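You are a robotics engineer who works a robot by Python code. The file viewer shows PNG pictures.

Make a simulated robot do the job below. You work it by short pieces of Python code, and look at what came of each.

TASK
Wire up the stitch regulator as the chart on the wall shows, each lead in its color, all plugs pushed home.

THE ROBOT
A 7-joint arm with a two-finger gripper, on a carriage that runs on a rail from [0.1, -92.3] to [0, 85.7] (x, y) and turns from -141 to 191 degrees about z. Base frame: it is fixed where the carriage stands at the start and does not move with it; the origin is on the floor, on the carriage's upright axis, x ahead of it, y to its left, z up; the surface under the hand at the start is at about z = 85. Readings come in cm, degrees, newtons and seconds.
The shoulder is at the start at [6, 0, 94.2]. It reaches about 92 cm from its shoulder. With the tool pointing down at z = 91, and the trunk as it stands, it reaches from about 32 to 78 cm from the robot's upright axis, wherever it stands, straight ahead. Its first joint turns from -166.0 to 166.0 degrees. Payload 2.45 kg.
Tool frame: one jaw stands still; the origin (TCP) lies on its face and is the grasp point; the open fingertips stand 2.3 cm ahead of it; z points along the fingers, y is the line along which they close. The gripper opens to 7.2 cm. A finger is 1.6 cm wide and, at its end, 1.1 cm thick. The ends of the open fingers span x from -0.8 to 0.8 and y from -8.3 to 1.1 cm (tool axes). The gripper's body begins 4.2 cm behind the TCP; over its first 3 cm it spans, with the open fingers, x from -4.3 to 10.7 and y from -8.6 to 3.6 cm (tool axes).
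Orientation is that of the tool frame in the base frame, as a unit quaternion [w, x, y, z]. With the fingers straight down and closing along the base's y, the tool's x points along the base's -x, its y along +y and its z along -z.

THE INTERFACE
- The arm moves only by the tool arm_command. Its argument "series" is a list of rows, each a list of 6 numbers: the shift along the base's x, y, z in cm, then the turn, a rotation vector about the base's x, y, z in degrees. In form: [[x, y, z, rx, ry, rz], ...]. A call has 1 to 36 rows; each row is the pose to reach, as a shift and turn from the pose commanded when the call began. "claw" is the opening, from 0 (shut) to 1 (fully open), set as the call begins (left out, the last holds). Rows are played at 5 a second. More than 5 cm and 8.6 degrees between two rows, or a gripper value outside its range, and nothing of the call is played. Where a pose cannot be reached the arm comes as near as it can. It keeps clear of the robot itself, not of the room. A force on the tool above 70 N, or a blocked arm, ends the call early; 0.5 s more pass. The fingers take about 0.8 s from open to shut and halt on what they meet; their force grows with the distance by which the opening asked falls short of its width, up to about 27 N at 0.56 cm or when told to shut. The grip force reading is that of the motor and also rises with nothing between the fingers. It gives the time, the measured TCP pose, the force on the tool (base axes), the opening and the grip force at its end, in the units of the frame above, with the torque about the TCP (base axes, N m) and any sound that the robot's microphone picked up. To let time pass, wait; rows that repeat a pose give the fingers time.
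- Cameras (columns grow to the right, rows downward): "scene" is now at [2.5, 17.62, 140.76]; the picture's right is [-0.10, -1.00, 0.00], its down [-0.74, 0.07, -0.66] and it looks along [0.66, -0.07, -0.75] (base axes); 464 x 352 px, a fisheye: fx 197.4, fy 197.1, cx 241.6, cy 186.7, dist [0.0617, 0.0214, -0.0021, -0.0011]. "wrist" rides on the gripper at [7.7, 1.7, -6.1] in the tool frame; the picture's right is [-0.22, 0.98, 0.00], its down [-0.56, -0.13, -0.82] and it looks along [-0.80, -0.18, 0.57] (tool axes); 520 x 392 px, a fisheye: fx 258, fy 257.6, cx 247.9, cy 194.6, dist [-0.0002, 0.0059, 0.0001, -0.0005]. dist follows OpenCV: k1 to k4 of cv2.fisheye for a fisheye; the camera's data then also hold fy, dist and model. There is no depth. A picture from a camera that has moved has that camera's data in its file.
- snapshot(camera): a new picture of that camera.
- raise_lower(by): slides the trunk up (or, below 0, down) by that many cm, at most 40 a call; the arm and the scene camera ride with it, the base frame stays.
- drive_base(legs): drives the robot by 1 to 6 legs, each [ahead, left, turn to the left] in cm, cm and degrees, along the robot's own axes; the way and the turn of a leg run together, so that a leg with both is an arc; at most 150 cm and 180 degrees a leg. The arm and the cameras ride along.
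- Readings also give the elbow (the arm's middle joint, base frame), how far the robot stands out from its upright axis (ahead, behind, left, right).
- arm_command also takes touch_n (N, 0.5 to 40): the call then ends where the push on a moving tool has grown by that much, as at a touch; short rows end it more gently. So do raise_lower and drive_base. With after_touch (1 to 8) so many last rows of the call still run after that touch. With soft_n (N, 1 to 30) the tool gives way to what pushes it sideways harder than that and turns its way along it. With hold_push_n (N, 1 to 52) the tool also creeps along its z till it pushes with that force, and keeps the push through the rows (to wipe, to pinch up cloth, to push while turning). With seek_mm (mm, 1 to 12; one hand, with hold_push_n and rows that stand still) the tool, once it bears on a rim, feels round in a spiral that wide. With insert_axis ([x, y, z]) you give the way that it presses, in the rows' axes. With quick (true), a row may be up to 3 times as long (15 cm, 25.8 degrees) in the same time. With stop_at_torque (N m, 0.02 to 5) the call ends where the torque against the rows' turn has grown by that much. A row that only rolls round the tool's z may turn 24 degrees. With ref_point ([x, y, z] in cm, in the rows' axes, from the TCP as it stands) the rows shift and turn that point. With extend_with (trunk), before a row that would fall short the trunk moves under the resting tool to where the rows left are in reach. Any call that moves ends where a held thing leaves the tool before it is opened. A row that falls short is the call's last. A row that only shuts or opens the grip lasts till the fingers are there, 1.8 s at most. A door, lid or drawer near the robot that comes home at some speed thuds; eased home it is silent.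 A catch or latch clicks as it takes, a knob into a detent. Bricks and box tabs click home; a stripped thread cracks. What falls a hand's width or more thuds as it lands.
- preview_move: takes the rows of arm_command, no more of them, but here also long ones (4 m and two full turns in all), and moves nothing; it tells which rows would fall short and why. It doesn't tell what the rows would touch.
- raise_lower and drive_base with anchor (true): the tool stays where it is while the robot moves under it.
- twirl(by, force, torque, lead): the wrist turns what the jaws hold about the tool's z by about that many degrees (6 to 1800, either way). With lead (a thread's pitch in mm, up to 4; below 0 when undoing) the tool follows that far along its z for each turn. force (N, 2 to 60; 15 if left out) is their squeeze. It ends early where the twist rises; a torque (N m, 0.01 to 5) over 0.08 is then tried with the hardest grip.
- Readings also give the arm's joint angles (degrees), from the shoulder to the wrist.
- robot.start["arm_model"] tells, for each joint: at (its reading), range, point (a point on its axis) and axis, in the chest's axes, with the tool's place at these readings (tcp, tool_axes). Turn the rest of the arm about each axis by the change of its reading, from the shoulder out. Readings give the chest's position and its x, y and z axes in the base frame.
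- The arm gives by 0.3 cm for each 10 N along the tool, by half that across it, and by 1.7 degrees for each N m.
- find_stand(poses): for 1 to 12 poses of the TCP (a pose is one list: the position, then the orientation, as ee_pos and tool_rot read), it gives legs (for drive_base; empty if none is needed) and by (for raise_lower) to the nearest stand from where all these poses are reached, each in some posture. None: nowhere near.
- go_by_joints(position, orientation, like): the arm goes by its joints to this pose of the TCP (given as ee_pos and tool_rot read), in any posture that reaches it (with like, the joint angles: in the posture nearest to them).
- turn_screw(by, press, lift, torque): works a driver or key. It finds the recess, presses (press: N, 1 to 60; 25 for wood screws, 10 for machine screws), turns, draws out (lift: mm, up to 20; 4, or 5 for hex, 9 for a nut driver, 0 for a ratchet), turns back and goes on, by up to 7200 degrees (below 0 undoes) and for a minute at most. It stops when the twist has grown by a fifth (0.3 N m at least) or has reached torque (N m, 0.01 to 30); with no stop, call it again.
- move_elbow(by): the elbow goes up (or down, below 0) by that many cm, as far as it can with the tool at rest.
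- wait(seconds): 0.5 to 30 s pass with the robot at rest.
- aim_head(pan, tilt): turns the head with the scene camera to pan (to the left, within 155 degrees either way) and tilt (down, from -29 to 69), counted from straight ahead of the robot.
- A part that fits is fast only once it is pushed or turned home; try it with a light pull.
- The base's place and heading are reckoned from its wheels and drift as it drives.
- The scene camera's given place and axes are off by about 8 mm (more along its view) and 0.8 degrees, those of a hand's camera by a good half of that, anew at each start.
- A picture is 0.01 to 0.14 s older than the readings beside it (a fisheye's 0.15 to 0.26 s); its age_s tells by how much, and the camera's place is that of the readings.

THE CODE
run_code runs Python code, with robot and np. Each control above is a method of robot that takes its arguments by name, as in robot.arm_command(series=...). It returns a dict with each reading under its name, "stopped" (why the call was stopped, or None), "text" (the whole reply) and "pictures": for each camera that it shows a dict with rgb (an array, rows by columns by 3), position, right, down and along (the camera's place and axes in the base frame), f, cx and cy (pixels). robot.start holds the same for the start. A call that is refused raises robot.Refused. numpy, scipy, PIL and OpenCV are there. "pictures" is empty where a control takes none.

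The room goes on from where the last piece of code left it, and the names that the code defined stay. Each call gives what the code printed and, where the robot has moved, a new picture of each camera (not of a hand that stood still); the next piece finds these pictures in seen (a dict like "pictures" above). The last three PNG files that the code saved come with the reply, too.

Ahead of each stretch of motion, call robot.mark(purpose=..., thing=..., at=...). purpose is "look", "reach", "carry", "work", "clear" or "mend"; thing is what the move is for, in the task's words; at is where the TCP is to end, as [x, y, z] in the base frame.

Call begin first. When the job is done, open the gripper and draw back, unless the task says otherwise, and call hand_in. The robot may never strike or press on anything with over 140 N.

Request:
begin()

```text
The code runs in /workdir/runs/start0.
clock: 0.0
ee_pos: [40.26, 24.99, 118.7]
tool_rot: [0.0, 0.0, 1.0, -0.001]
wrist_force: [0.2, -0.8, -0.5]
wrist_torque: [0.01, -0.02, 0.01]
finger_gap: 7.19
grasp_force: 0.0
joint angles: [-15.5, 9.5, 24.9, 82.5, -38.4, 107.8, 5.7]
elbow: [15.48, 4.05, 133.87]
trunk travel left (down, up): [-42.5, 16.5]
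robot x, y, heading: [0.1, 0.03, -0.1]
stands out: [45.9, 22.8, 106.7, 113.3]
chest position: [-0.05, 0.01, 94.21]
chest axes: [[1.0, 0.0, 0.0], [0.0, 1.0, 0.0], [0.0, 0.0, 1.0]]
head pan, tilt: [-5.6, 48.4]
at 0 s; pictures: scene, wrist
```

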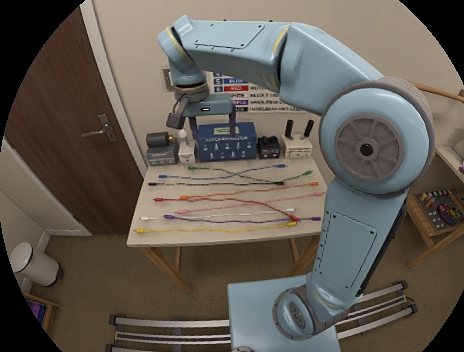

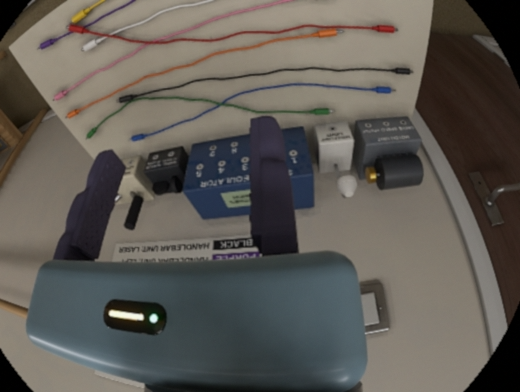

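```python
import numpy as np, cv2
from PIL import Image
S=robot.start
print(S.keys())
for k,v in S.items():
    if k not in('pictures',): print(k,':',v)
for c,p in S['pictures'].items():
    print(c,{k:(v if k!='rgb' else v.shape) for k,v in p.items()})
def save(img,name,box=None,s=3):
    a=np.asarray(img)
    if box: a=a[box[1]:box[3],box[0]:box[2]]
    a=cv2.resize(a,None,fx=s,fy=s,interpolation=cv2.INTER_CUBIC)
    Image.fromarray(a).save(name)
save(S['pictures']['scene']['rgb'],'a.png',(110,50,350,260),5)
save(S['pictures']['wrist']['rgb'][::-1,::-1].copy(),'b.png',None,2.5)
```

```text
dict_keys(['stopped', 'text', 'clock', 'ee_pos', 'tool_rot', 'wrist_force', 'wrist_torque', 'finger_gap', 'grasp_force', 'joint angles', 'elbow', 'trunk travel left (down, up)', 'robot x, y, heading', 'stands out', 'chest position', 'chest axes', 'head pan, tilt', 'pictures', 'arm_model'])
stopped : None
text : clock: 0.0
ee_pos: [40.26, 24.99, 118.7]
tool_rot: [0.0, 0.0, 1.0, -0.001]
wrist_force: [0.2, -0.8, -0.5]
wrist_torque: [0.01, -0.02, 0.01]
finger_gap: 7.19
grasp_force: 0.0
joint angles: [-15.5, 9.5, 24.9, 82.5, -38.4, 107.8, 5.7]
elbow: [15.48, 4.05, 133.87]
trunk travel left (down, up): [-42.5, 16.5]
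robot x, y, heading: [0.1, 0.03, -0.1]
stands out: [45.9, 22.8, 106.7, 113.3]
chest position: [-0.05, 0.01, 94.21]
chest axes: [[1.0, 0.0, 0.0], [0.0, 1.0, 0.0], [0.0, 0.0, 1.0]]
head pan, tilt: [-5.6, 48.4]
clock : 0.0
ee_pos : [40.26, 24.99, 118.7]
tool_rot : [0.0, 0.0, 1.0, -0.001]
wrist_force : [0.2, -0.8, -0.5]
wrist_torque : [0.01, -0.02, 0.01]
finger_gap : 7.19
grasp_force : 0.0
joint angles : [-15.5, 9.5, 24.9, 82.5, -38.4, 107.8, 5.7]
elbow : [15.48, 4.05, 133.87]
trunk travel left (down, up) : [-42.5, 16.5]
robot x, y, heading : [0.1, 0.03, -0.1]
stands out : [45.9, 22.8, 106.7, 113.3]
chest position : [-0.05, 0.01, 94.21]
chest axes : [[1.0, 0.0, 0.0], [0.0, 1.0, 0.0], [0.0, 0.0, 1.0]]
head pan, tilt : [-5.6, 48.4]
arm_model : {'at': [-15.47, 9.47, 24.88, 82.55, -38.4, 107.83, 5.73], 'range': [[-164.0, 164.0], [-84.0, 118.0], [-147.0, 147.0], [2.0, 147.0], [-164.0, 164.0], [-164.0, 164.0], [-172.0, 172.0]], 'point': [[6.0, 0.0, -16.84], [6.0, 0.0, 0.0], [7.93, 0.54, 12.01], [15.31, 4.25, 39.46], [23.47, 10.78, 43.07], [40.32, 24.98, 42.63], [40.32, 24.99, 35.63]], 'axis': [[0.0, 0.0, -1.0], [-0.2667, 0.9638, 0.0], [0.1586, 0.0439, 0.9864], [-0.6419, 0.7636, 0.0692], [0.7644, 0.6444, -0.0201], [-0.0856, 0.8621, -0.4995], [0.0, 0.0008, -1.0]], 'slides': [False, False, False, False, False, False, False], 'tcp': [40.32, 25.0, 24.47], 'tool_axes': [[-1.0, 0.001, 0.0], [0.001, 1.0, 0.0008], [0.0, 0.0008, -1.0]]}
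scene {'position': array([  2.5 ,  17.62, 140.76]), 'right': array([-0.0982, -0.9952,  0.    ]), 'down': array([-0.7437,  0.0734, -0.6644]), 'along': array([ 0.6612, -0.0653, -0.7473]), 'f': 197.4, 'cx': 241.6, 'cy': 186.7, 'fy': 197.1, 'dist': array([ 0.0617,  0.0214, -0.0021, -0.0011]), 'model': 'fisheye', 'age_s': 0.224, 'rgb': (352, 464, 3)}
wrist {'position': array([ 32.42,  26.79, 124.79]), 'right': array([ 2.192e-01,  9.757e-01, -6.000e-04]), 'down': array([ 0.5598, -0.1252,  0.8192]), 'along': array([ 0.7992, -0.1798, -0.5736]), 'f': 258.0, 'cx': 247.9, 'cy': 194.6, 'fy': 257.6, 'dist': array([-0.0002,  0.0059,  0.0001, -0.0005]), 'model': 'fisheye', 'age_s': 0.23, 'rgb': (392, 520, 3)}
at 0 s; pictures: a.png, b.png
```

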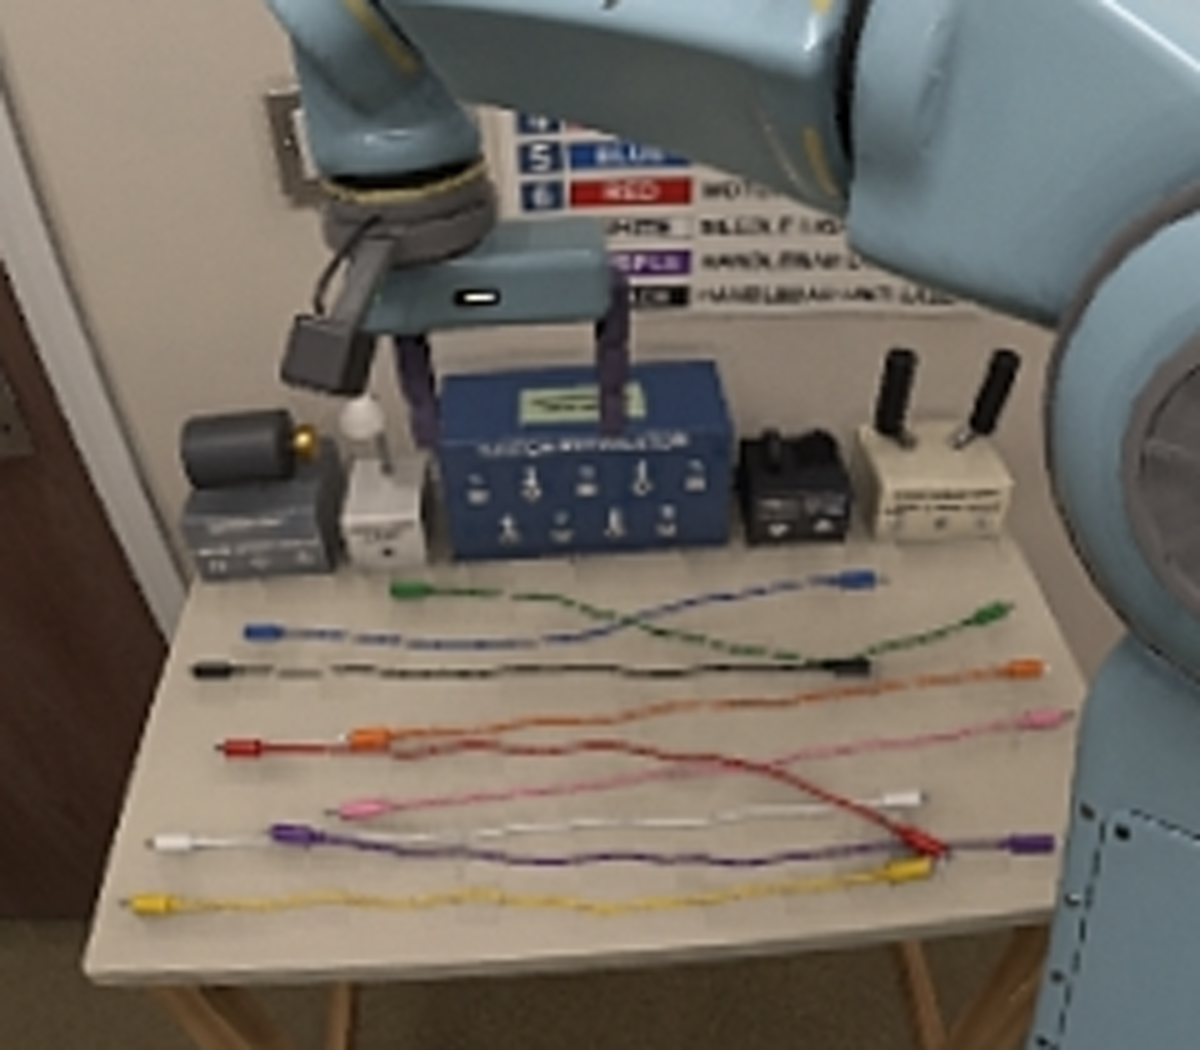

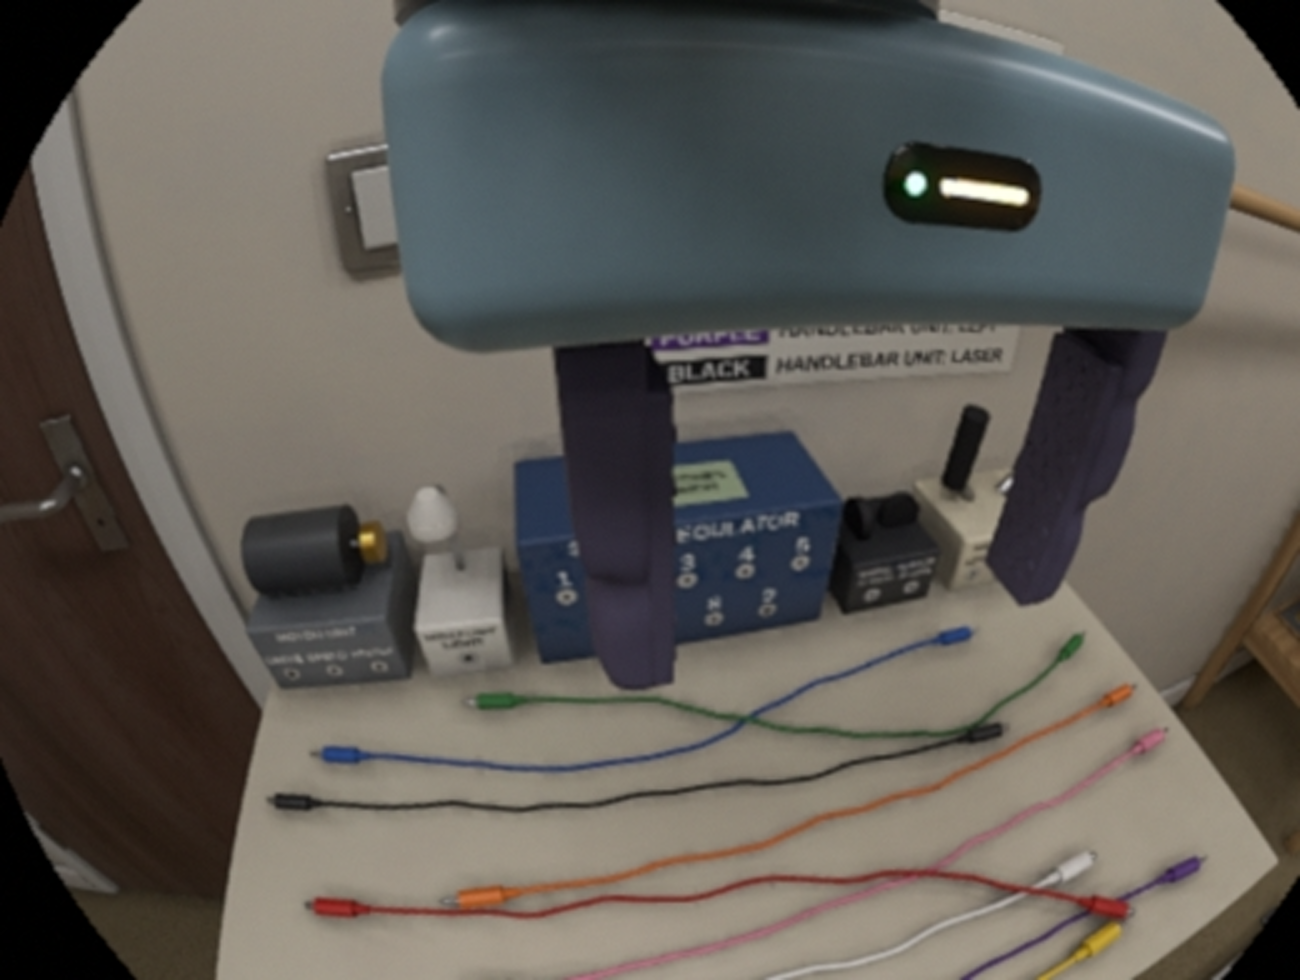

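```python
from scipy.spatial.transform import Rotation as Rot
from scipy.optimize import least_squares
import pickle
def ray(p,u,v):
    x=(u-p['cx'])/p['f']; y=(v-p['cy'])/p['fy']
    td=np.hypot(x,y); k=p['dist']; t=td
    for _ in range(20):
        f=t*(1+k[0]*t**2+k[1]*t**4+k[2]*t**6+k[3]*t**8)-td
        df=1+3*k[0]*t**2+5*k[1]*t**4+7*k[2]*t**6+9*k[3]*t**8
        t=t-f/df
    s=np.sin(t)/max(td,1e-9)
    d=x*s*np.array(p['right'])+y*s*np.array(p['down'])+np.cos(t)*np.array(p['along'])
    return d/np.linalg.norm(d)
def proj(p,X):
    X=np.asarray(X,float); d=X-np.array(p['position'])
    x=d@np.array(p['right']); y=d@np.array(p['down']); z=d@np.array(p['along'])
    r=np.hypot(x,y); t=np.arctan2(r,z); k=p['dist']
    td=t*(1+k[0]*t**2+k[1]*t**4+k[2]*t**6+k[3]*t**8)
    s=td/np.maximum(r,1e-9)
    return np.stack([p['cx']+p['f']*x*s,p['cy']+p['fy']*y*s],-1)
def onz(p,u,v,z):
    d=ray(p,u,v); o=np.array(p['position']); return o+d*(z-o[2])/d[2]
def onplane(p,u,v,P0,n):
    d=ray(p,u,v); o=np.array(p['position']); return o+d*((np.array(P0)-o)@n)/(d@n)
def tri(obs):
    A=np.zeros((3,3)); b=np.zeros(3)
    for p,u,v in obs:
        d=ray(p,u,v); M=np.eye(3)-np.outer(d,d); A+=M; b+=M@np.array(p['position'])
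    X=np.linalg.solve(A,b)
    return X,[np.round(proj(p,X)-[u,v],1) for p,u,v in obs]
def rect(p,O,ex,ey,w,h,res):
    # picture of the plane O+a*ex+b*ey ; res px per cm
    a,b=np.meshgrid(np.arange(int(w*res))/res,np.arange(int(h*res))/res)
    X=np.array(O)+a[...,None]*np.array(ex)+b[...,None]*np.array(ey)
    uv=proj(p,X).astype(np.float32)
    return cv2.remap(p['rgb'],uv[...,0],uv[...,1],cv2.INTER_CUBIC)
sc0=S['pictures']['scene']; wr0=S['pictures']['wrist']
def A(x,y): return (110+(x+.5)/5-.5,50+(y+.5)/5-.5)
def B(x,y): return (519-((x+.5)/2.5-.5),391-((y+.5)/2.5-.5))
pts={'greenL':((410,590),(497,701)),'blueL':((262,632),(340,754)),'blackL':((212,670),(293,801)),'redL':((242,747),(335,907)),'orL':((370,739),(480,897)),
'blueR':((857,579),(955,636)),'greenR':((992,612),(1071,647)),'orR':((1025,668),(1118,695)),'pinkR':((1044,718),(1151,740)),'purpR':((1031,844),(1183,869)),'whiteR':((903,798),(1076,865)),
'regBL':((455,560),(541,661)),'regBR':((729,542),(820,618)),'regTR':((734,420),(838,497)),'regTRb':((716,361),(793,434)),'regTLb':((443,377),(514,461)),'s1':((478,494),(567,597)),'s5':((696,483),(800,563)),'s9':((667,527),(767,610)),'light':((387,551),(469,658)),'chartblack':((688,305),(767,378))}
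for k,(a,b) in pts.items():
    X,e=tri([(sc0,*A(*a)),(wr0,*B(*b))]); print(k,X.round(1),e)
```

```text
greenL [62.1 32.9 87.1] [array([-1.8,  0.5]), array([-3.9,  1.4])]
blueL [56.3 43.5 89.8] [array([-1.7, -0.4]), array([-3.8, -0.8])]
blackL [52.9 46.8 89.6] [array([-1.3, -0.5]), array([-3.1, -0.9])]
redL [45.9 43.5 88.7] [array([-1.7, -0.4]), array([-4. , -0.6])]
orL [46.9 34.7 87.1] [array([-2.1,  0.2]), array([-5. ,  0.9])]
blueR [61.8 -4.8 84.9] [array([-0.4,  0.9]), array([-0.6,  1.8])]
greenR [ 57.  -15.5  84.8] [array([-0.4,  1. ]), array([-0.6,  1.9])]
orR [ 50.2 -15.9  85.2] [array([-0.4,  0.8]), array([-0.6,  1.6])]
pinkR [ 44.9 -15.5  85.5] [array([-0.4,  0.8]), array([-0.6,  1.5])]
purpR [ 34.1 -10.6  85.5] [array([-0.7,  0.9]), array([-1.,  2.])]
whiteR [38.8 -2.4 85.6] [array([-0.9,  1.1]), array([-1.5,  2.5])]
regBL [67.  29.6 85.5] [array([-1.6,  0.8]), array([-3.2,  2. ])]
regBR [68.6  5.3 83.7] [array([-0.8,  1.4]), array([-1.3,  2.9])]
regTR [70.5  4.9 95.5] [array([-0.3,  1.1]), array([-0.4,  2.4])]
regTRb [81.2  4.8 95.2] [array([-0. ,  0.7]), array([-0. ,  1.4])]
regTLb [94.  31.4 88. ] [array([-0.2,  0.6]), array([-0.2,  1.2])]
s1 [68.2 26.8 91.3] [array([-1.4,  1.2]), array([-2.8,  2.8])]
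s5 [68.8  8.2 90.5] [array([-0.4,  1. ]), array([-0.7,  2.2])]
s9 [68.2 10.8 86.3] [array([-0.7,  1.1]), array([-1.2,  2.5])]
light [64.4 34.5 89.5] [array([-1.7,  0.4]), array([-3.7,  1.1])]
chartblack [ 82.9   7.2 100.2] [array([0. , 0.4]), array([0.1, 0.8])]
at 0 s; pictures: none, as the robot has not moved
```

```python
from PIL import ImageDraw
def topview(p,name,x0=25,x1=80,y0=-28,y1=56,res=14,z=85.5,grid=5):
    im=rect(p,[x1,y1,z],[0,-1,0],[-1,0,0],y1-y0,x1-x0,res)
    I=Image.fromarray(im); d=ImageDraw.Draw(I)
    for x in np.arange(np.ceil(x0/grid)*grid,x1,grid):
        d.line([(0,(x1-x)*res),(8,(x1-x)*res)],fill=(255,0,0)); d.text((10,(x1-x)*res-5),'%g'%x,fill=(255,0,0))
    for y in np.arange(np.ceil(y0/grid)*grid,y1,grid):
        d.line([((y1-y)*res,0),((y1-y)*res,8)],fill=(255,0,0)); d.text(((y1-y)*res-5,10),'%g'%y,fill=(255,0,0))
    I.save(name)
topview(sc0,'a.png'); topview(wr0,'b.png')
def R_of(q): return Rot.from_quat([q[1],q[2],q[3],q[0]])
def q_of(R): 
    q=R.as_quat(); return [q[3],q[0],q[1],q[2]]
R0=Rot.from_matrix(np.array([[-1,0,0],[0,1,0],[0,0,-1.]]))
def ori(yaw,tilt): return Rot.from_euler('z',yaw,degrees=True)*Rot.from_euler('y',-tilt,degrees=True)*R0
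print(ori(0,25).as_matrix().round(2))
# palm outline in tool frame
Rt=R_of(S['tool_rot']); 
for nm,(x,y) in {'palmL':(385,80),'palmLb':(420,320),'palmR':(1233,160),'palmRb':(1195,315),'palm bottom':(800,330),'ftipL':(610,685),'ftipR':(672,685),'mtip':(1025,603),'mtip2':(990,562)}.items():
    d=Rt.inv().apply(ray(wr0,*B(x,y))); print(nm,(d/abs(d[0])).round(3))
print(robot.preview_move(series=[[6,12,-3,0,-25,0]])['text'])
```

```text
[[-0.91  0.    0.42]
 [ 0.    1.    0.  ]
 [-0.42  0.   -0.91]]
palmL [-1.     0.204 -0.066]
palmLb [-1.     0.198  0.318]
palmR [-1.    -1.651 -0.079]
palmRb [-1.    -1.64   0.359]
palm bottom [-1.    -0.445  0.401]
ftipL [-1.    -0.049  1.275]
ftipR [-1.    -0.206  1.317]
mtip [-1.    -1.327  1.312]
mtip2 [-1.    -1.097  1.089]
every row is in reach
at 0 s; pictures: scene, wrist, a.png, b.png
```

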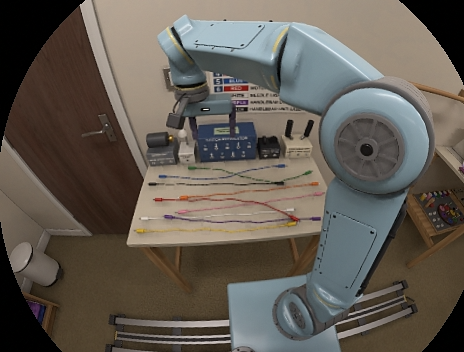

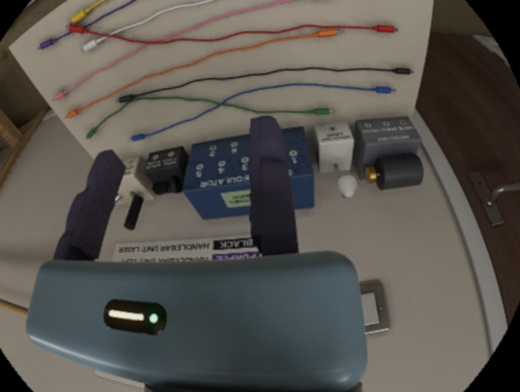

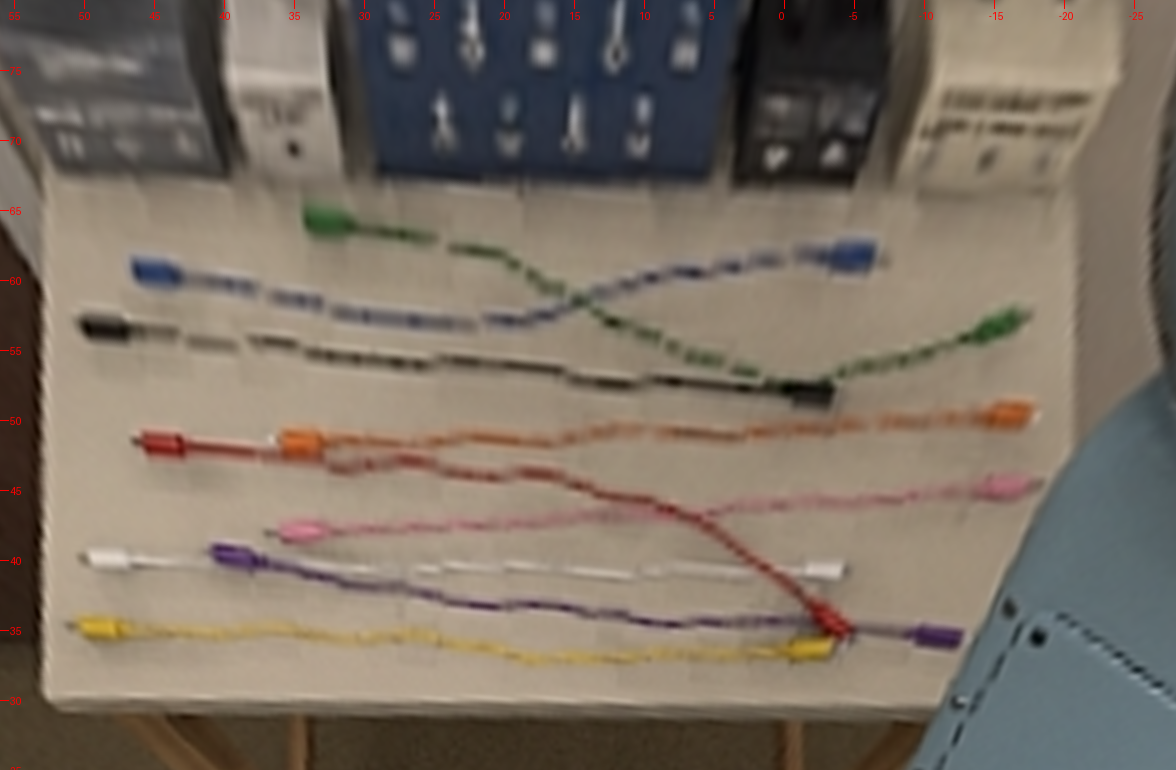

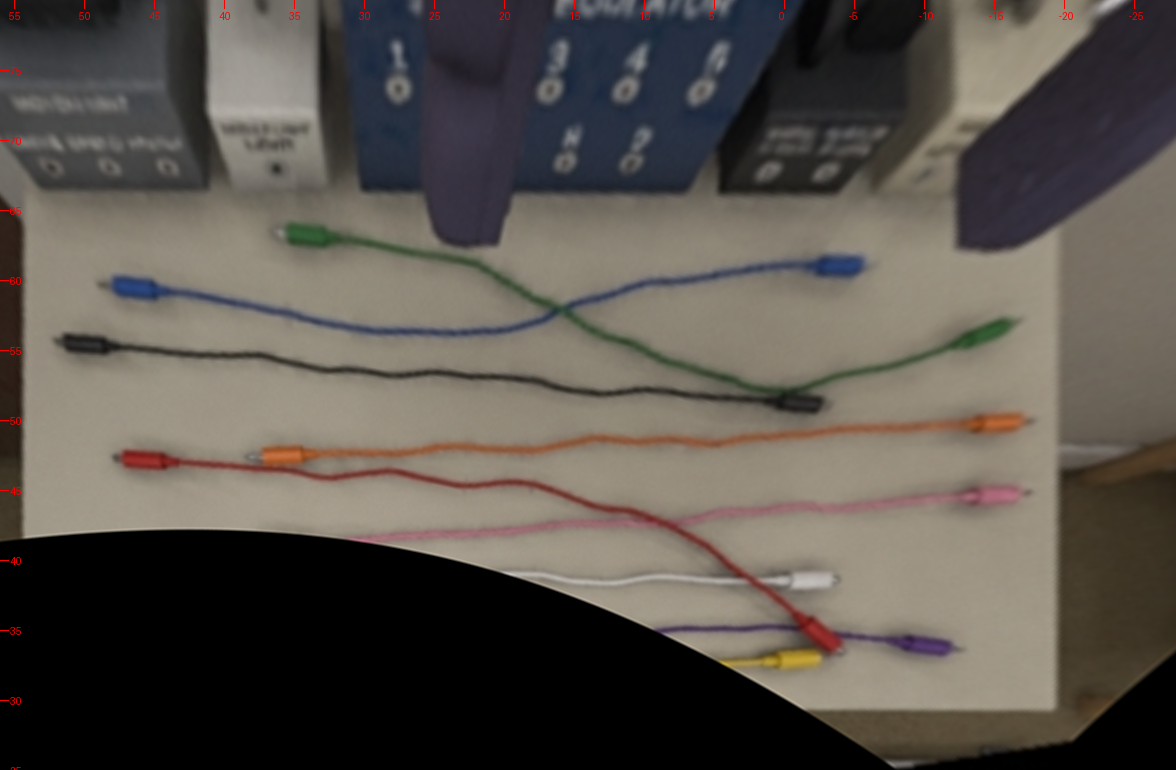

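```python
from scipy.spatial.transform import Slerp
last=dict(S); cmd={'p':np.array(S['ee_pos'],float),'R':R_of(S['tool_rot'])}
views=[]
def keep(p,r,tag):
    q=dict(p); q['ee']=np.array(r['ee_pos'],float); q['Rt']=R_of(r['tool_rot']); q['tag']=tag; q['gap']=r['finger_gap']; views.append(q); return q
keep(wr0,S,'start')
def brief(r):
    print('stopped',r['stopped'],'| t',r['clock'],'| pos',r['ee_pos'],'| F',r['wrist_force'],'| T',r['wrist_torque'],'| gap',r['finger_gap'],r['grasp_force'],'| J',r['joint angles'])
    known=('clock','ee_pos','tool_rot','wrist_force','wrist_torque','finger_gap','grasp_force','joint angles','elbow','trunk travel','robot x','stands out','chest','head pan')
    for l in r['text'].split('\n'):
        if not l.startswith(known): print('   ',l)
def rows_for(wps,step=4.0,astep=7.5,ease=True):
    # wps: list of (p,R); rounded path through them from the commanded pose
    P=[cmd['p']]+[np.array(w[0],float) for w in wps]; Rs=[cmd['R']]+[w[1] for w in wps]
    L=[max(np.linalg.norm(P[i+1]-P[i])/step,np.degrees((Rs[i+1]*Rs[i].inv()).magnitude())/astep,1e-3) for i in range(len(wps))]
    rows=[]
    for i in range(len(wps)):
        n=max(1,int(np.ceil(L[i]-1e-6))); sl=Slerp([0,1],Rot.concatenate([Rs[i],Rs[i+1]]))
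        for k in range(1,n+1):
            t=k/n; p=P[i]+(P[i+1]-P[i])*t; R=sl(t)
            rows.append([*(p-cmd['p']),*np.degrees((R*cmd['R'].inv()).as_rotvec())])
    return [[float(round(x,3)) for x in r] for r in rows]
def go(wps,step=4.0,astep=7.5,quiet=False,**kw):
    global last
    rows=rows_for(wps,step,astep)
    r=robot.arm_command(series=rows,**kw); last=r
    if r['stopped'] is None and not any(k in kw for k in('hold_push_n','soft_n')):
        cmd['p']=np.array(wps[-1][0],float); cmd['R']=wps[-1][1]
    else:
        cmd['p']=np.array(r['ee_pos'],float); cmd['R']=R_of(r['tool_rot'])
    if not quiet: brief(r)
    return r
def snap(tag,cam='wrist'):
    r=robot.snapshot(camera=cam); p=r['pictures'][cam]
    if cam=='wrist': return keep(p,r if 'ee_pos' in r else last,tag)
    return p
robot.mark(purpose='look',thing='chart on the wall',at=[50,37,115])
r=go([([50,37,115],ori(0,30))])
print(r['pictures'].keys())
v=snap('chart')
save(v['rgb'][::-1,::-1].copy(),'b.png',None,2.5)
Image.fromarray(rect(v,[82,35,128],[0,-1,0],[0,0,-1],55,32,20)).save('a.png')
```

```text
stopped None | t 1.5 | pos [49.97, 37.27, 115.0] | F [0.6, -0.2, 0.1] | T [0.0, 0.02, -0.01] | gap 7.19 0.1 | J [-31.6, 22.6, 23.0, 74.9, -57.2, 80.0, 37.6]
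    joints allow a turn about the tool's z of: [140.0, -210.0]
dict_keys([])
at 2 s; pictures: scene, wrist, b.png, a.png
```

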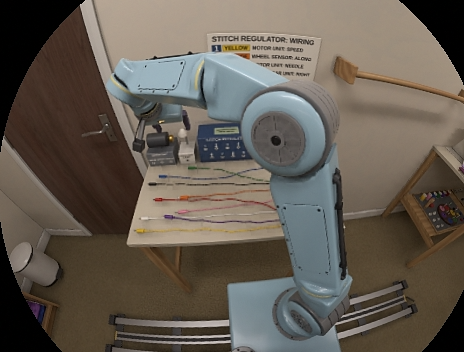

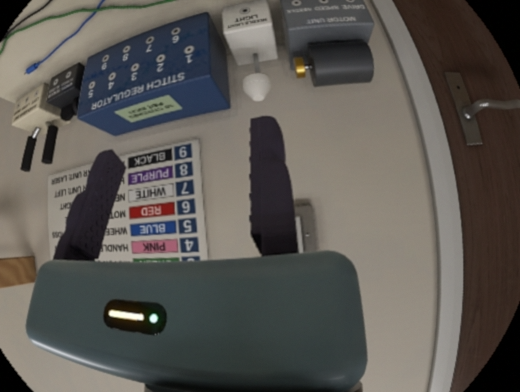

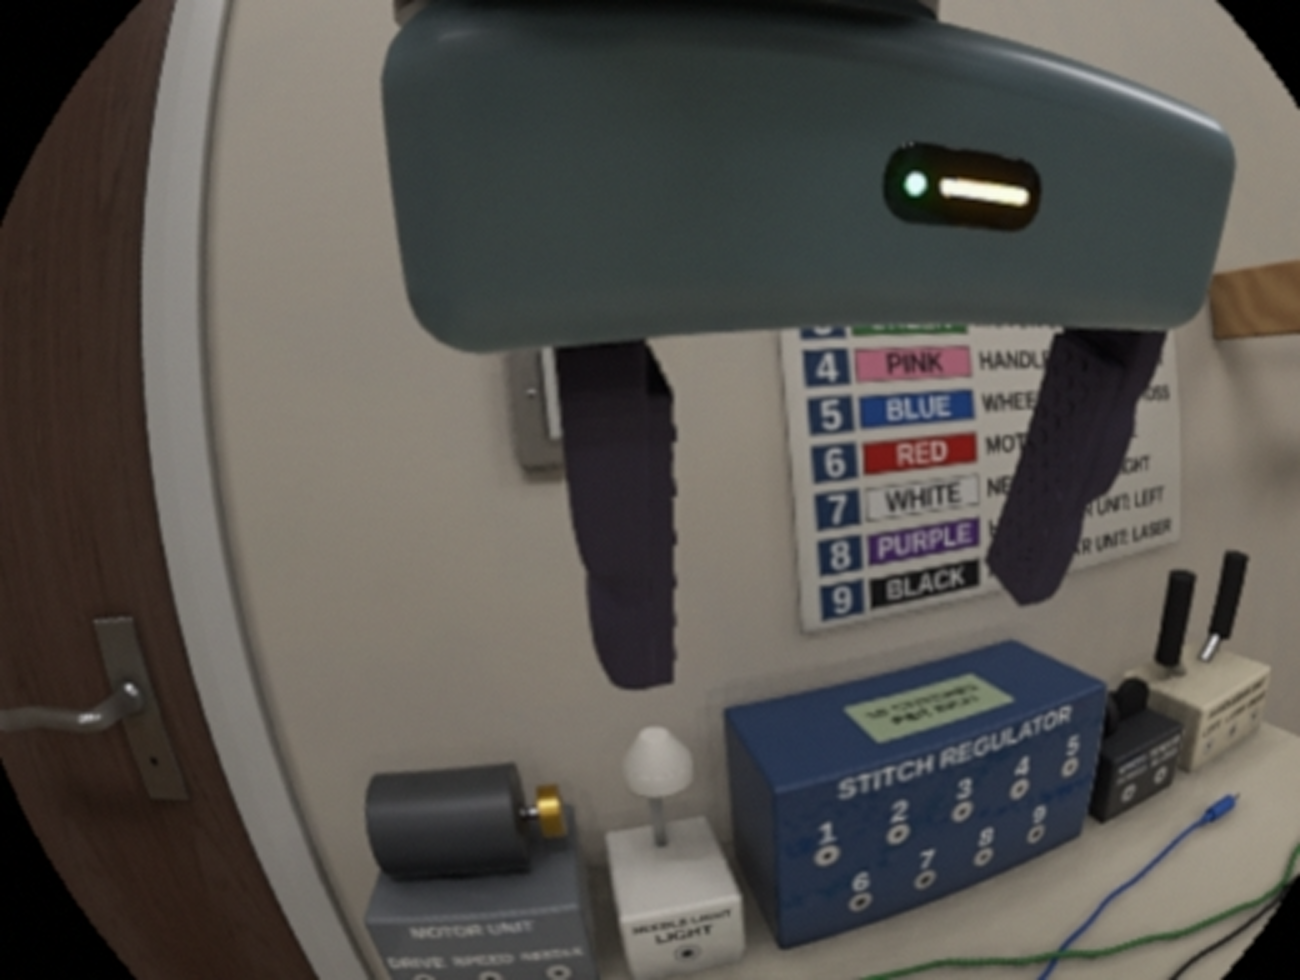

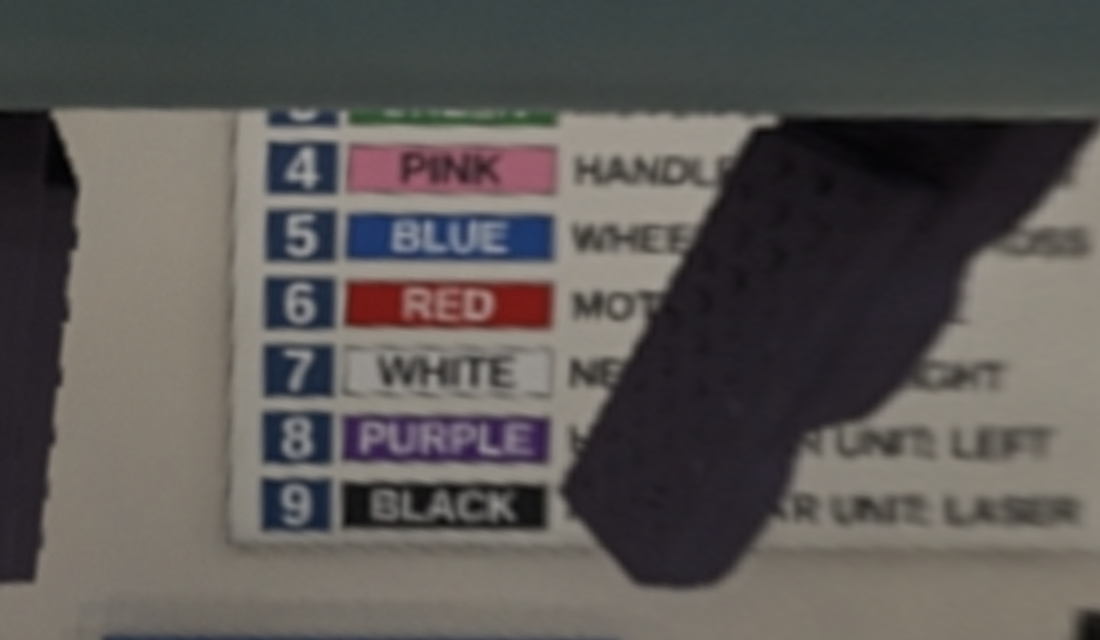

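```python
sc1=seen['scene']
ims=[snap('x','scene') for _ in range(6)]
m=dict(sc1); m['rgb']=np.mean([i['rgb'].astype(float) for i in ims],0).astype(np.uint8)
Image.fromarray(rect(m,[82,28,136],[0,-1,0],[0,0,-1],52,26,22)).save('a.png')
def avg(tag,n=5):
    vs=[robot.snapshot(camera='wrist') for _ in range(n)]
    p=dict(vs[-1]['pictures']['wrist']); p['rgb']=np.mean([x['pictures']['wrist']['rgb'].astype(float) for x in vs],0).round().astype(np.uint8)
    return keep(p,last,tag)
views.pop(); v=avg('chart')
Image.fromarray(rect(v,[67,55,99],[0,-1,0],[0,0,-1],78,16,18)).save('b.png')
print(robot.snapshot(camera='wrist').keys())
```

```text
dict_keys(['stopped', 'text', 'taken', 'pictures'])
at 2 s; pictures: a.png, b.png
```

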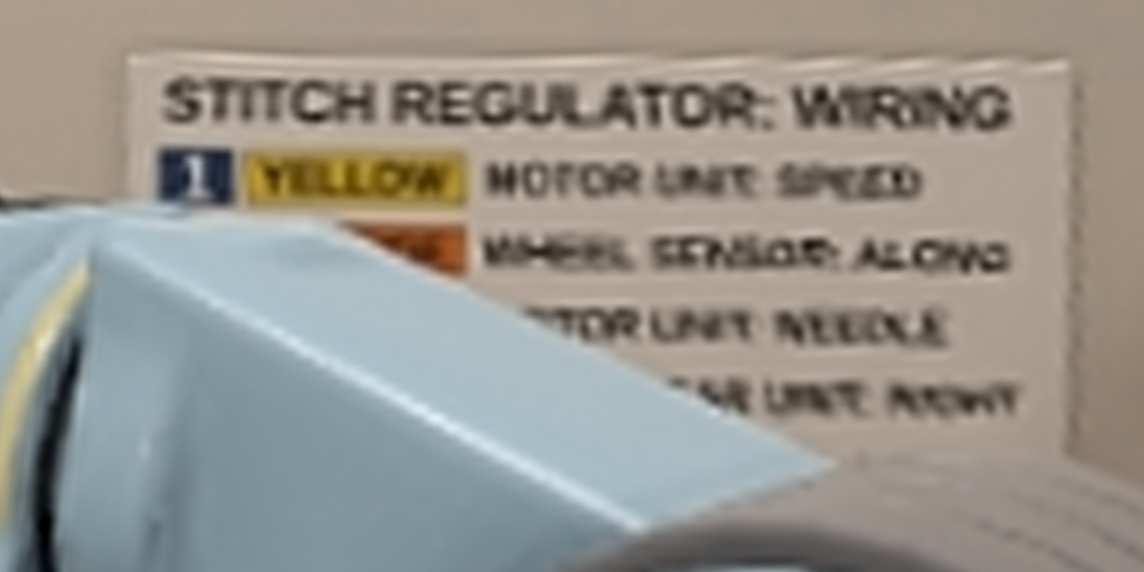

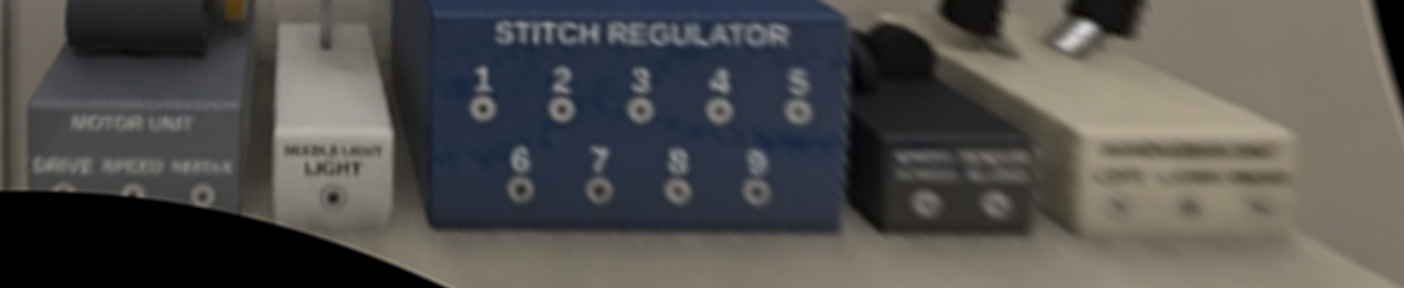

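```python
def crop(p,name,box,s=6,flip=True):
    # box in raw pixels; drawn with raw pixel ticks
    a=p['rgb'][box[1]:box[3],box[0]:box[2]]
    a=cv2.resize(a,None,fx=s,fy=s,interpolation=cv2.INTER_CUBIC)
    I=Image.fromarray(a); d=ImageDraw.Draw(I)
    st=10 if s>=5 else 20
    for u in range(int(np.ceil(box[0]/st)*st),box[2],st):
        x=(u-box[0]+.5)*s; d.line([(x,0),(x,6)],fill=(255,0,0)); d.text((x-8,7),str(u),fill=(255,255,0))
    for w in range(int(np.ceil(box[1]/st)*st),box[3],st):
        y=(w-box[1]+.5)*s; d.line([(0,y),(6,y)],fill=(255,0,0)); d.text((8,y-5),str(w),fill=(255,255,0))
    I.save(name)
def face(p,name,x=67,y0=-22,y1=56,z0=83,z1=100,res=18):
    im=rect(p,[x,y1,z1],[0,-1,0],[0,0,-1],y1-y0,z1-z0,res)
    I=Image.fromarray(im); d=ImageDraw.Draw(I)
    for z in np.arange(np.ceil(z0/2)*2,z1,2):
        d.line([(0,(z1-z)*res),(8,(z1-z)*res)],fill=(255,0,0)); d.text((10,(z1-z)*res-5),'%g'%z,fill=(255,0,0))
    for y in np.arange(np.ceil(y0/2)*2,y1,2):
        d.line([((y1-y)*res,0),((y1-y)*res,8)],fill=(255,0,0)); d.text(((y1-y)*res-5,10),'%g'%y,fill=(255,0,0))
    if name: I.save(name)
    return np.array(I)
v0,v1=views[0],views[1]
for v in views:
    Ri=v['Rt'].inv(); print(v['tag'],Ri.apply(v['position']-v['ee']).round(3),Ri.apply(v['right']).round(4),Ri.apply(v['along']).round(4))
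Image.fromarray(np.vstack([face(v0,None),face(v1,None)])).save('a.png')
crop(v0,'b.png',(110,110,430,230),4)
crop(v1,'c.png',(0,0,380,180),3.5)
```

```text
start [ 7.84   1.788 -6.094] [-0.2192  0.9757 -0.0014] [-0.7992 -0.1787  0.574 ]
chart [ 7.817  1.71  -6.17 ] [-0.2169  0.9762 -0.0014] [-0.7999 -0.1769  0.5735]
at 2 s; pictures: a.png, b.png, c.png
```

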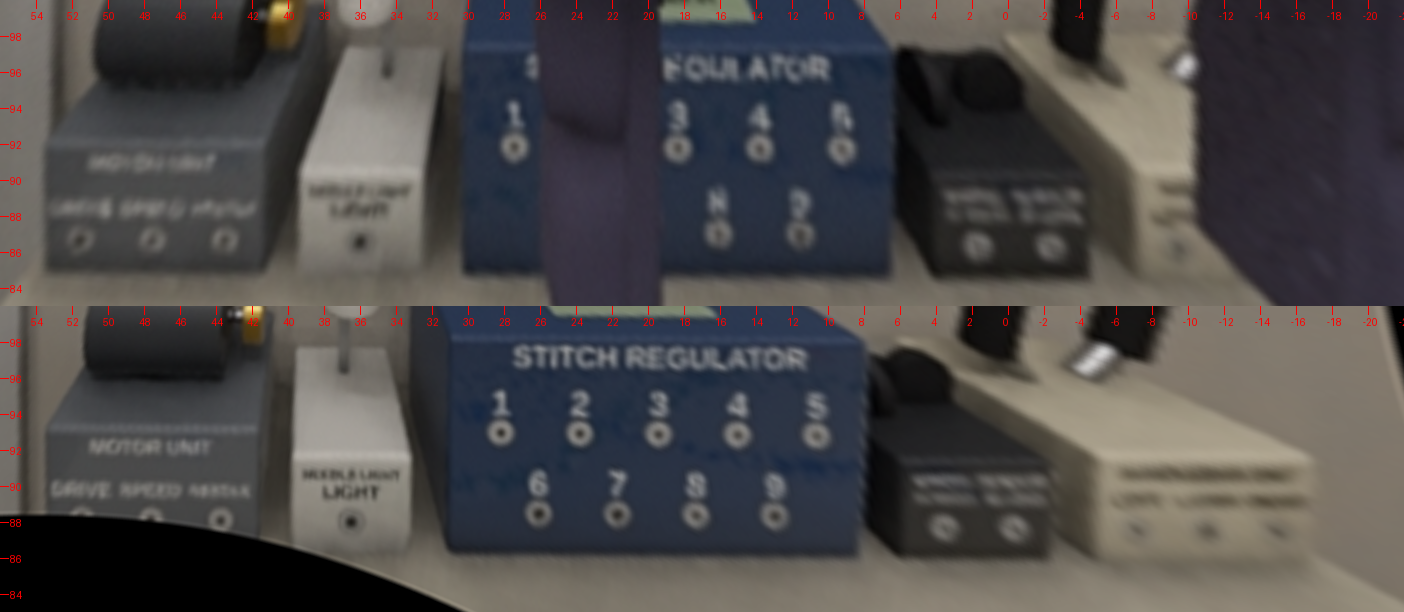

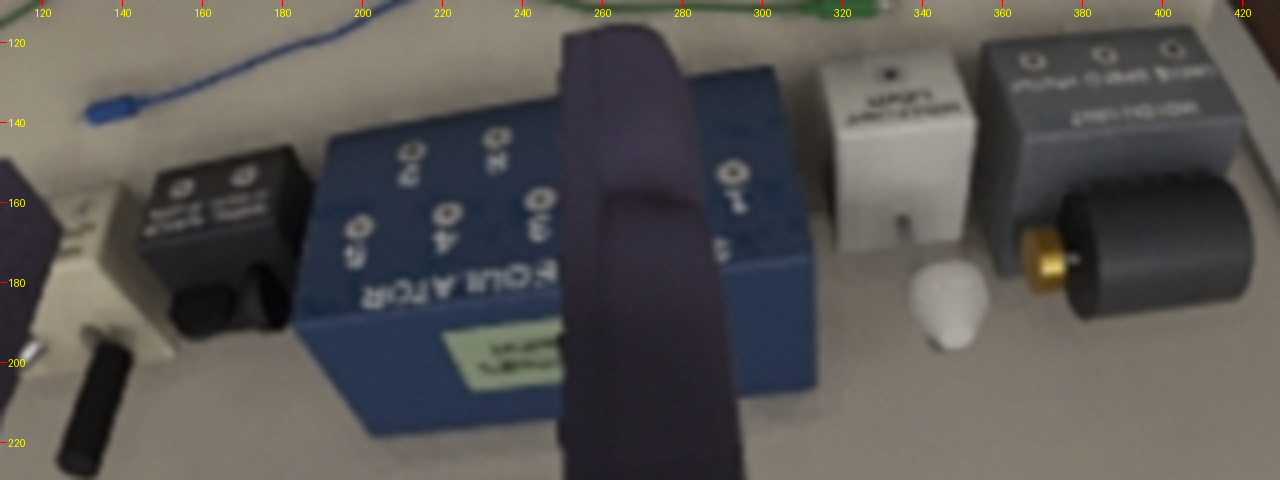

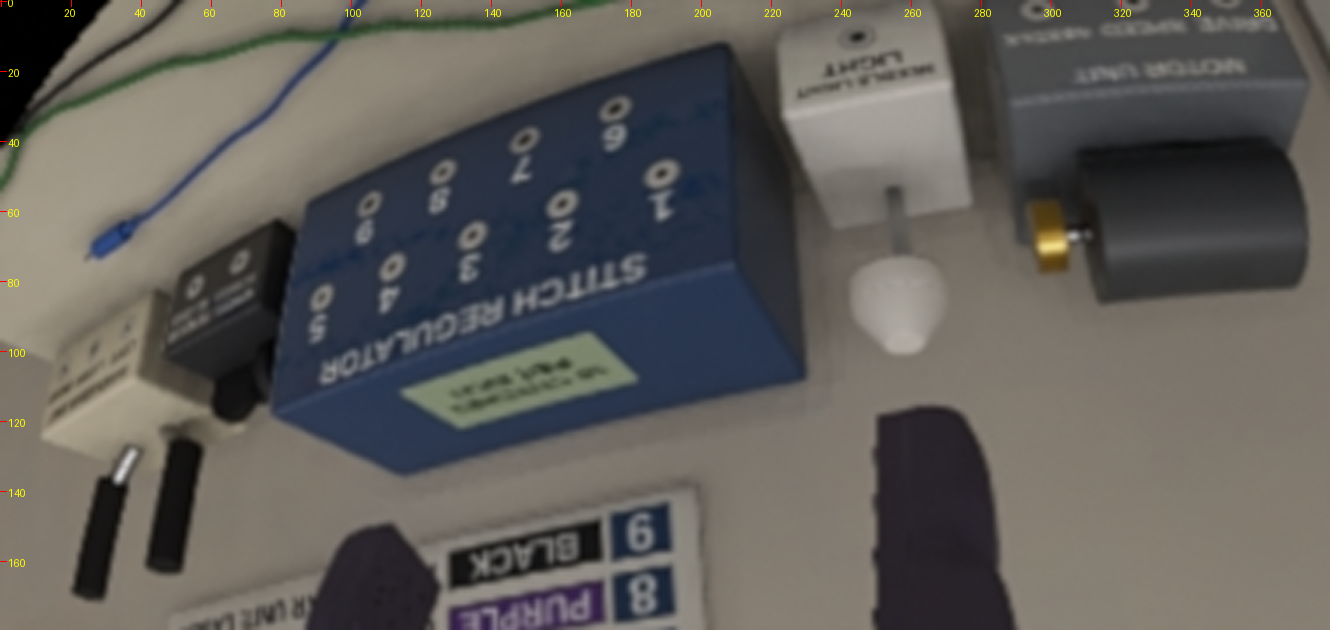

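```python
def ringfit(p,X,span=0.9,res=30,show=None):
    # centre of a socket ring near X (plane x=X[0]); returns the pixel and a score
    W=2*(span+0.95)
    im=rect(p,[X[0],X[1]+W/2,X[2]+W/2],[0,-1,0],[0,0,-1],W,W,res)
    g=im.astype(np.float32).mean(2)
    n=int(0.9*res); a,b=np.meshgrid(np.arange(-n,n+1)/res,np.arange(-n,n+1)/res); r=np.hypot(a,b)
    bg=np.median(g)
    best=None
    for out in ((0.0,) if bg<115 else (1.0,1.2)):
        T=np.where(r<0.27,0.0,np.where(r<0.7,1.0,out)).astype(np.float32); T=cv2.GaussianBlur(T,(0,0),0.13*res)
        M=cv2.matchTemplate(g,T,cv2.TM_CCOEFF_NORMED); _,mx,_,loc=cv2.minMaxLoc(M)
        if best is None or mx>best[0]: best=(mx,loc)
    mx,loc=best; c=np.array(loc)+n
    Y=np.array([X[0],X[1]+W/2-c[0]/res,X[2]+W/2-c[1]/res])
    if show is not None:
        im=im.copy(); cv2.drawMarker(im,(int(c[0]),int(c[1])),(255,0,0),cv2.MARKER_CROSS,10,1); show.append(im)
    return proj(p,Y),mx,Y
g0={'DRIVE':(51.6,86.7),'SPEED':(47.5,86.7),'NEEDLE':(43.5,86.7),'LIGHT':(36,86.6),'1':(27.4,91.8),'3':(18.3,91.8),'4':(13.8,91.8),'5':(9.2,91.7),'8':(16.1,87),'9':(11.5,87),'ACROSS':(1.7,86.3),'ALONG':(-2.4,86.3)}
g1={'LIGHT':(36.5,88),'1':(28.2,93),'2':(23.8,93),'3':(19.4,93),'4':(15,93),'5':(10.6,92.8),'6':(26.1,88.5),'7':(21.7,88.5),'8':(17.4,88.4),'9':(13,88.4),'ACROSS':(3.6,87.7),'ALONG':(-0.3,87.7)}
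OBS=[] # (view index, name, u, v, weight)
rowsim=[]
for i,g in ((0,g0),(1,g1)):
    sh=[]
    for k,(y,z) in g.items():
        uv,s,Y=ringfit(views[i],[67,y,z],0.5,show=sh); OBS.append([i,k,*uv,1.0]); print(i,k,uv.round(1),round(s,2),Y.round(2))
    rowsim.append(np.hstack(sh))
Image.fromarray(np.vstack(rowsim)).save('a.png')
for k in g0:
    if k in g1:
        X,e=tri([(views[o[0]],o[2],o[3]) for o in OBS if o[1]==k]); print(k,X.round(2),e)
```

```text
0 DRIVE [402.7 122.1] 0.74 [67.   51.55 86.75]
0 SPEED [385.8 123.4] 0.91 [67.   47.55 86.75]
0 NEEDLE [367.7 124.9] 0.89 [67.   43.52 86.72]
0 LIGHT [335.4 129.8] 0.15 [67.   36.55 87.15]
0 1 [292.9 152.8] 0.96 [67.   27.45 91.88]
0 3 [244.5 159.3] 0.95 [67.   18.35 91.78]
0 4 [221.4 163.1] 0.94 [67.   13.82 91.82]
0 5 [199.4 166.4] 0.94 [67.    9.25 91.72]
0 8 [233.8 144. ] 0.92 [67.   16.08 87.08]
0 9 [212.7 147.5] 0.85 [67.   11.58 87.02]
0 ACROSS [170.7 153.6] 0.88 [67.    1.72 86.38]
0 ALONG [155.1 156.7] 0.88 [67.   -2.35 86.32]
1 LIGHT [248.7  11.8] 0.17 [67.   37.05 88.55]
1 1 [188.5  49.2] 0.98 [67.   28.18 92.98]
1 2 [160.2  57.8] 0.98 [67.   23.82 92.95]
1 3 [134.6  66.9] 0.98 [67.   19.45 92.92]
1 4 [111.6  76. ] 0.98 [67.   15.05 92.88]
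1 5 [91.4 84.6] 0.96 [67.   10.65 92.82]
1 6 [175.4  30.7] 0.94 [67.   26.12 88.52]
1 7 [149.4  39.6] 0.94 [67.   21.72 88.45]
1 8 [126.   48.8] 0.96 [67.   17.35 88.42]
1 9 [105.1  57.9] 0.95 [67.   12.98 88.35]
1 ACROSS [68.  74.3] 0.91 [67.    3.55 87.72]
1 ALONG [55.3 81.6] 0.9 [67.   -0.32 87.68]
LIGHT [68.34 36.88 86.43] [array([0.6, 2.4]), array([-1.1, -3. ])]
1 [68.18 27.53 91.37] [array([0.7, 2.3]), array([-1.2, -2.7])]
3 [68.4  18.14 91.08] [array([0.7, 2.3]), array([-1.2, -2.5])]
4 [68.45 13.44 91.03] [array([0.6, 2.1]), array([-1.1, -2.2])]
5 [68.48  8.71 90.92] [array([0.6, 2.1]), array([-1.1, -2.2])]
8 [68.62 15.73 86.03] [array([0.5, 2.2]), array([-1.1, -2.4])]
9 [68.58 11.08 86.  ] [array([0.5, 2.2]), array([-1.1, -2.3])]
ACROSS [68.77  0.72 85.13] [array([0.5, 2. ]), array([-1., -2.])]
ALONG [68.83 -3.55 85.01] [array([0.5, 2. ]), array([-1. , -1.9])]
at 2 s; pictures: a.png
```

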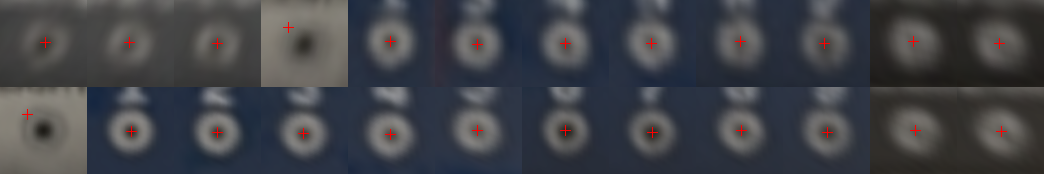

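```python
def pose(p,R): return [*map(float,p),*map(float,q_of(R))]
tests={'DRIVE':([66,51.6,89],ori(0,20)),'RIGHT':([66,-18,89],ori(0,20)),'yelR':([34,-1,87.5],ori(-90,20)),'redR':([35,-2.5,87.5],ori(-130,20)),'yelL':([34,49,87.5],ori(90,20)),'blackL':([55,49,87.5],ori(90,20)),'purR':([34.5,-9.5,87.5],ori(-97,20)),'whR':([39,-1.5,87.5],ori(-90,20)),'s1':([66,27,94],ori(0,20))}
for k,(p,R) in tests.items():
    r=robot.preview_move(series=[[*(np.array(p)-cmd['p']),*np.degrees((R*cmd['R'].inv()).as_rotvec())]])
    print(k,r['text'])
print(robot.find_stand(poses=[pose(*t) for t in tests.values()])['text'])
# arm model
AM=S['arm_model']
def fk(q):
    R=Rot.identity(); t=np.zeros(3); pts=[]
    for i in range(7):
        ax=np.array(AM['axis'][i]); pt=np.array(AM['point'][i]); Ri=Rot.from_rotvec(ax/np.linalg.norm(ax)*np.radians(q[i]-AM['at'][i]))
        pts.append(R.apply(pt)+t)
        t=R.apply(pt-Ri.apply(pt))+t; R=R*Ri
    return R.apply(AM['tcp'])+t, R*Rot.from_matrix(np.array(AM['tool_axes']).T), np.array(pts)
def ik(p,R,q0,base=(0,0,94.2)):
    lo,hi=np.array(AM['range']).T
    def f(q):
        a,b,_=fk(q); return np.r_[a+base-np.array(p),np.degrees((b*R.inv()).as_rotvec())*.5,(q-q0)*1e-3]
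    s=least_squares(f,np.clip(q0,lo+1,hi-1),bounds=(lo,hi)); return s.x,np.abs(s.fun[:6]).max()
q0=np.array(last['joint angles'])
for by in (0,15):
  for k,(p,R) in tests.items():
    q,e=ik(p,R,q0,(0,by,94.2)); print(by,k,q.round(0),round(e,2))
```

```text
DRIVE would fall short: row 1 (row 1: the arm is stretched; short by 3.2 cm and 1.0 degrees; no clear posture reaches the last pose from here; it does with the tool turned by [20.0, -21.0, 7.0] degrees about the base axes; with extend_with the robot looks for a place from which the rows are in reach)
RIGHT every row is in reach
yelR every row is in reach
redR every row is in reach
yelL every row is in reach
blackL every row is in reach
purR every row is in reach
whR every row is in reach
s1 every row is in reach
legs: [[-0.01, 15.0, 0.0]]
by: 10.0
0 DRIVE [-42.  76.  17.  12. -58.  92.  20.] 1.06
0 RIGHT [ 41.  45.  37.  88. -44.  43.  -5.] 0.0
0 yelR [-16.  13.  -7. 145. -46.  37. 124.] 0.0
0 redR [-17.  17. -15. 137. -28.  48. 133.] 0.0
0 yelL [-21.  47.  55. 102. -60.  42.  -4.] 0.0
0 blackL [-19.  61.  51.  65. -54.  64. -45.] 0.0
0 purR [ -7.  14. -15. 143. -45.  33. 114.] 0.0
0 whR [-16.  17.  -9. 137. -43.  39. 116.] 0.0
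0 s1 [-13.  43.  25.  76. -51.  59.  33.] 0.0
15 DRIVE [-23.  53.  23.  64. -55.  63.  38.] 0.0
15 RIGHT [ 51.  54.  39.  70. -44.  55. -28.] 0.0
15 yelR [  0.  14. -21. 143. -47.  24. 101.] 0.0
15 redR [  1.  20. -24. 133. -30.  41. 112.] 0.0
15 yelL [  3.  39.  64. 126. -62.  32.  -1.] 0.0
15 blackL [  4.  55.  59.  90. -55.  55. -43.] 0.0
15 purR [ 13.  19. -22. 135. -37.  24.  85.] 0.0
15 whR [  2.  19. -18. 135. -41.  28.  94.] 0.0
15 s1 [  5.  37.  27.  89. -45.  49.  24.] 0.0
at 2 s; pictures: scene, wrist
```

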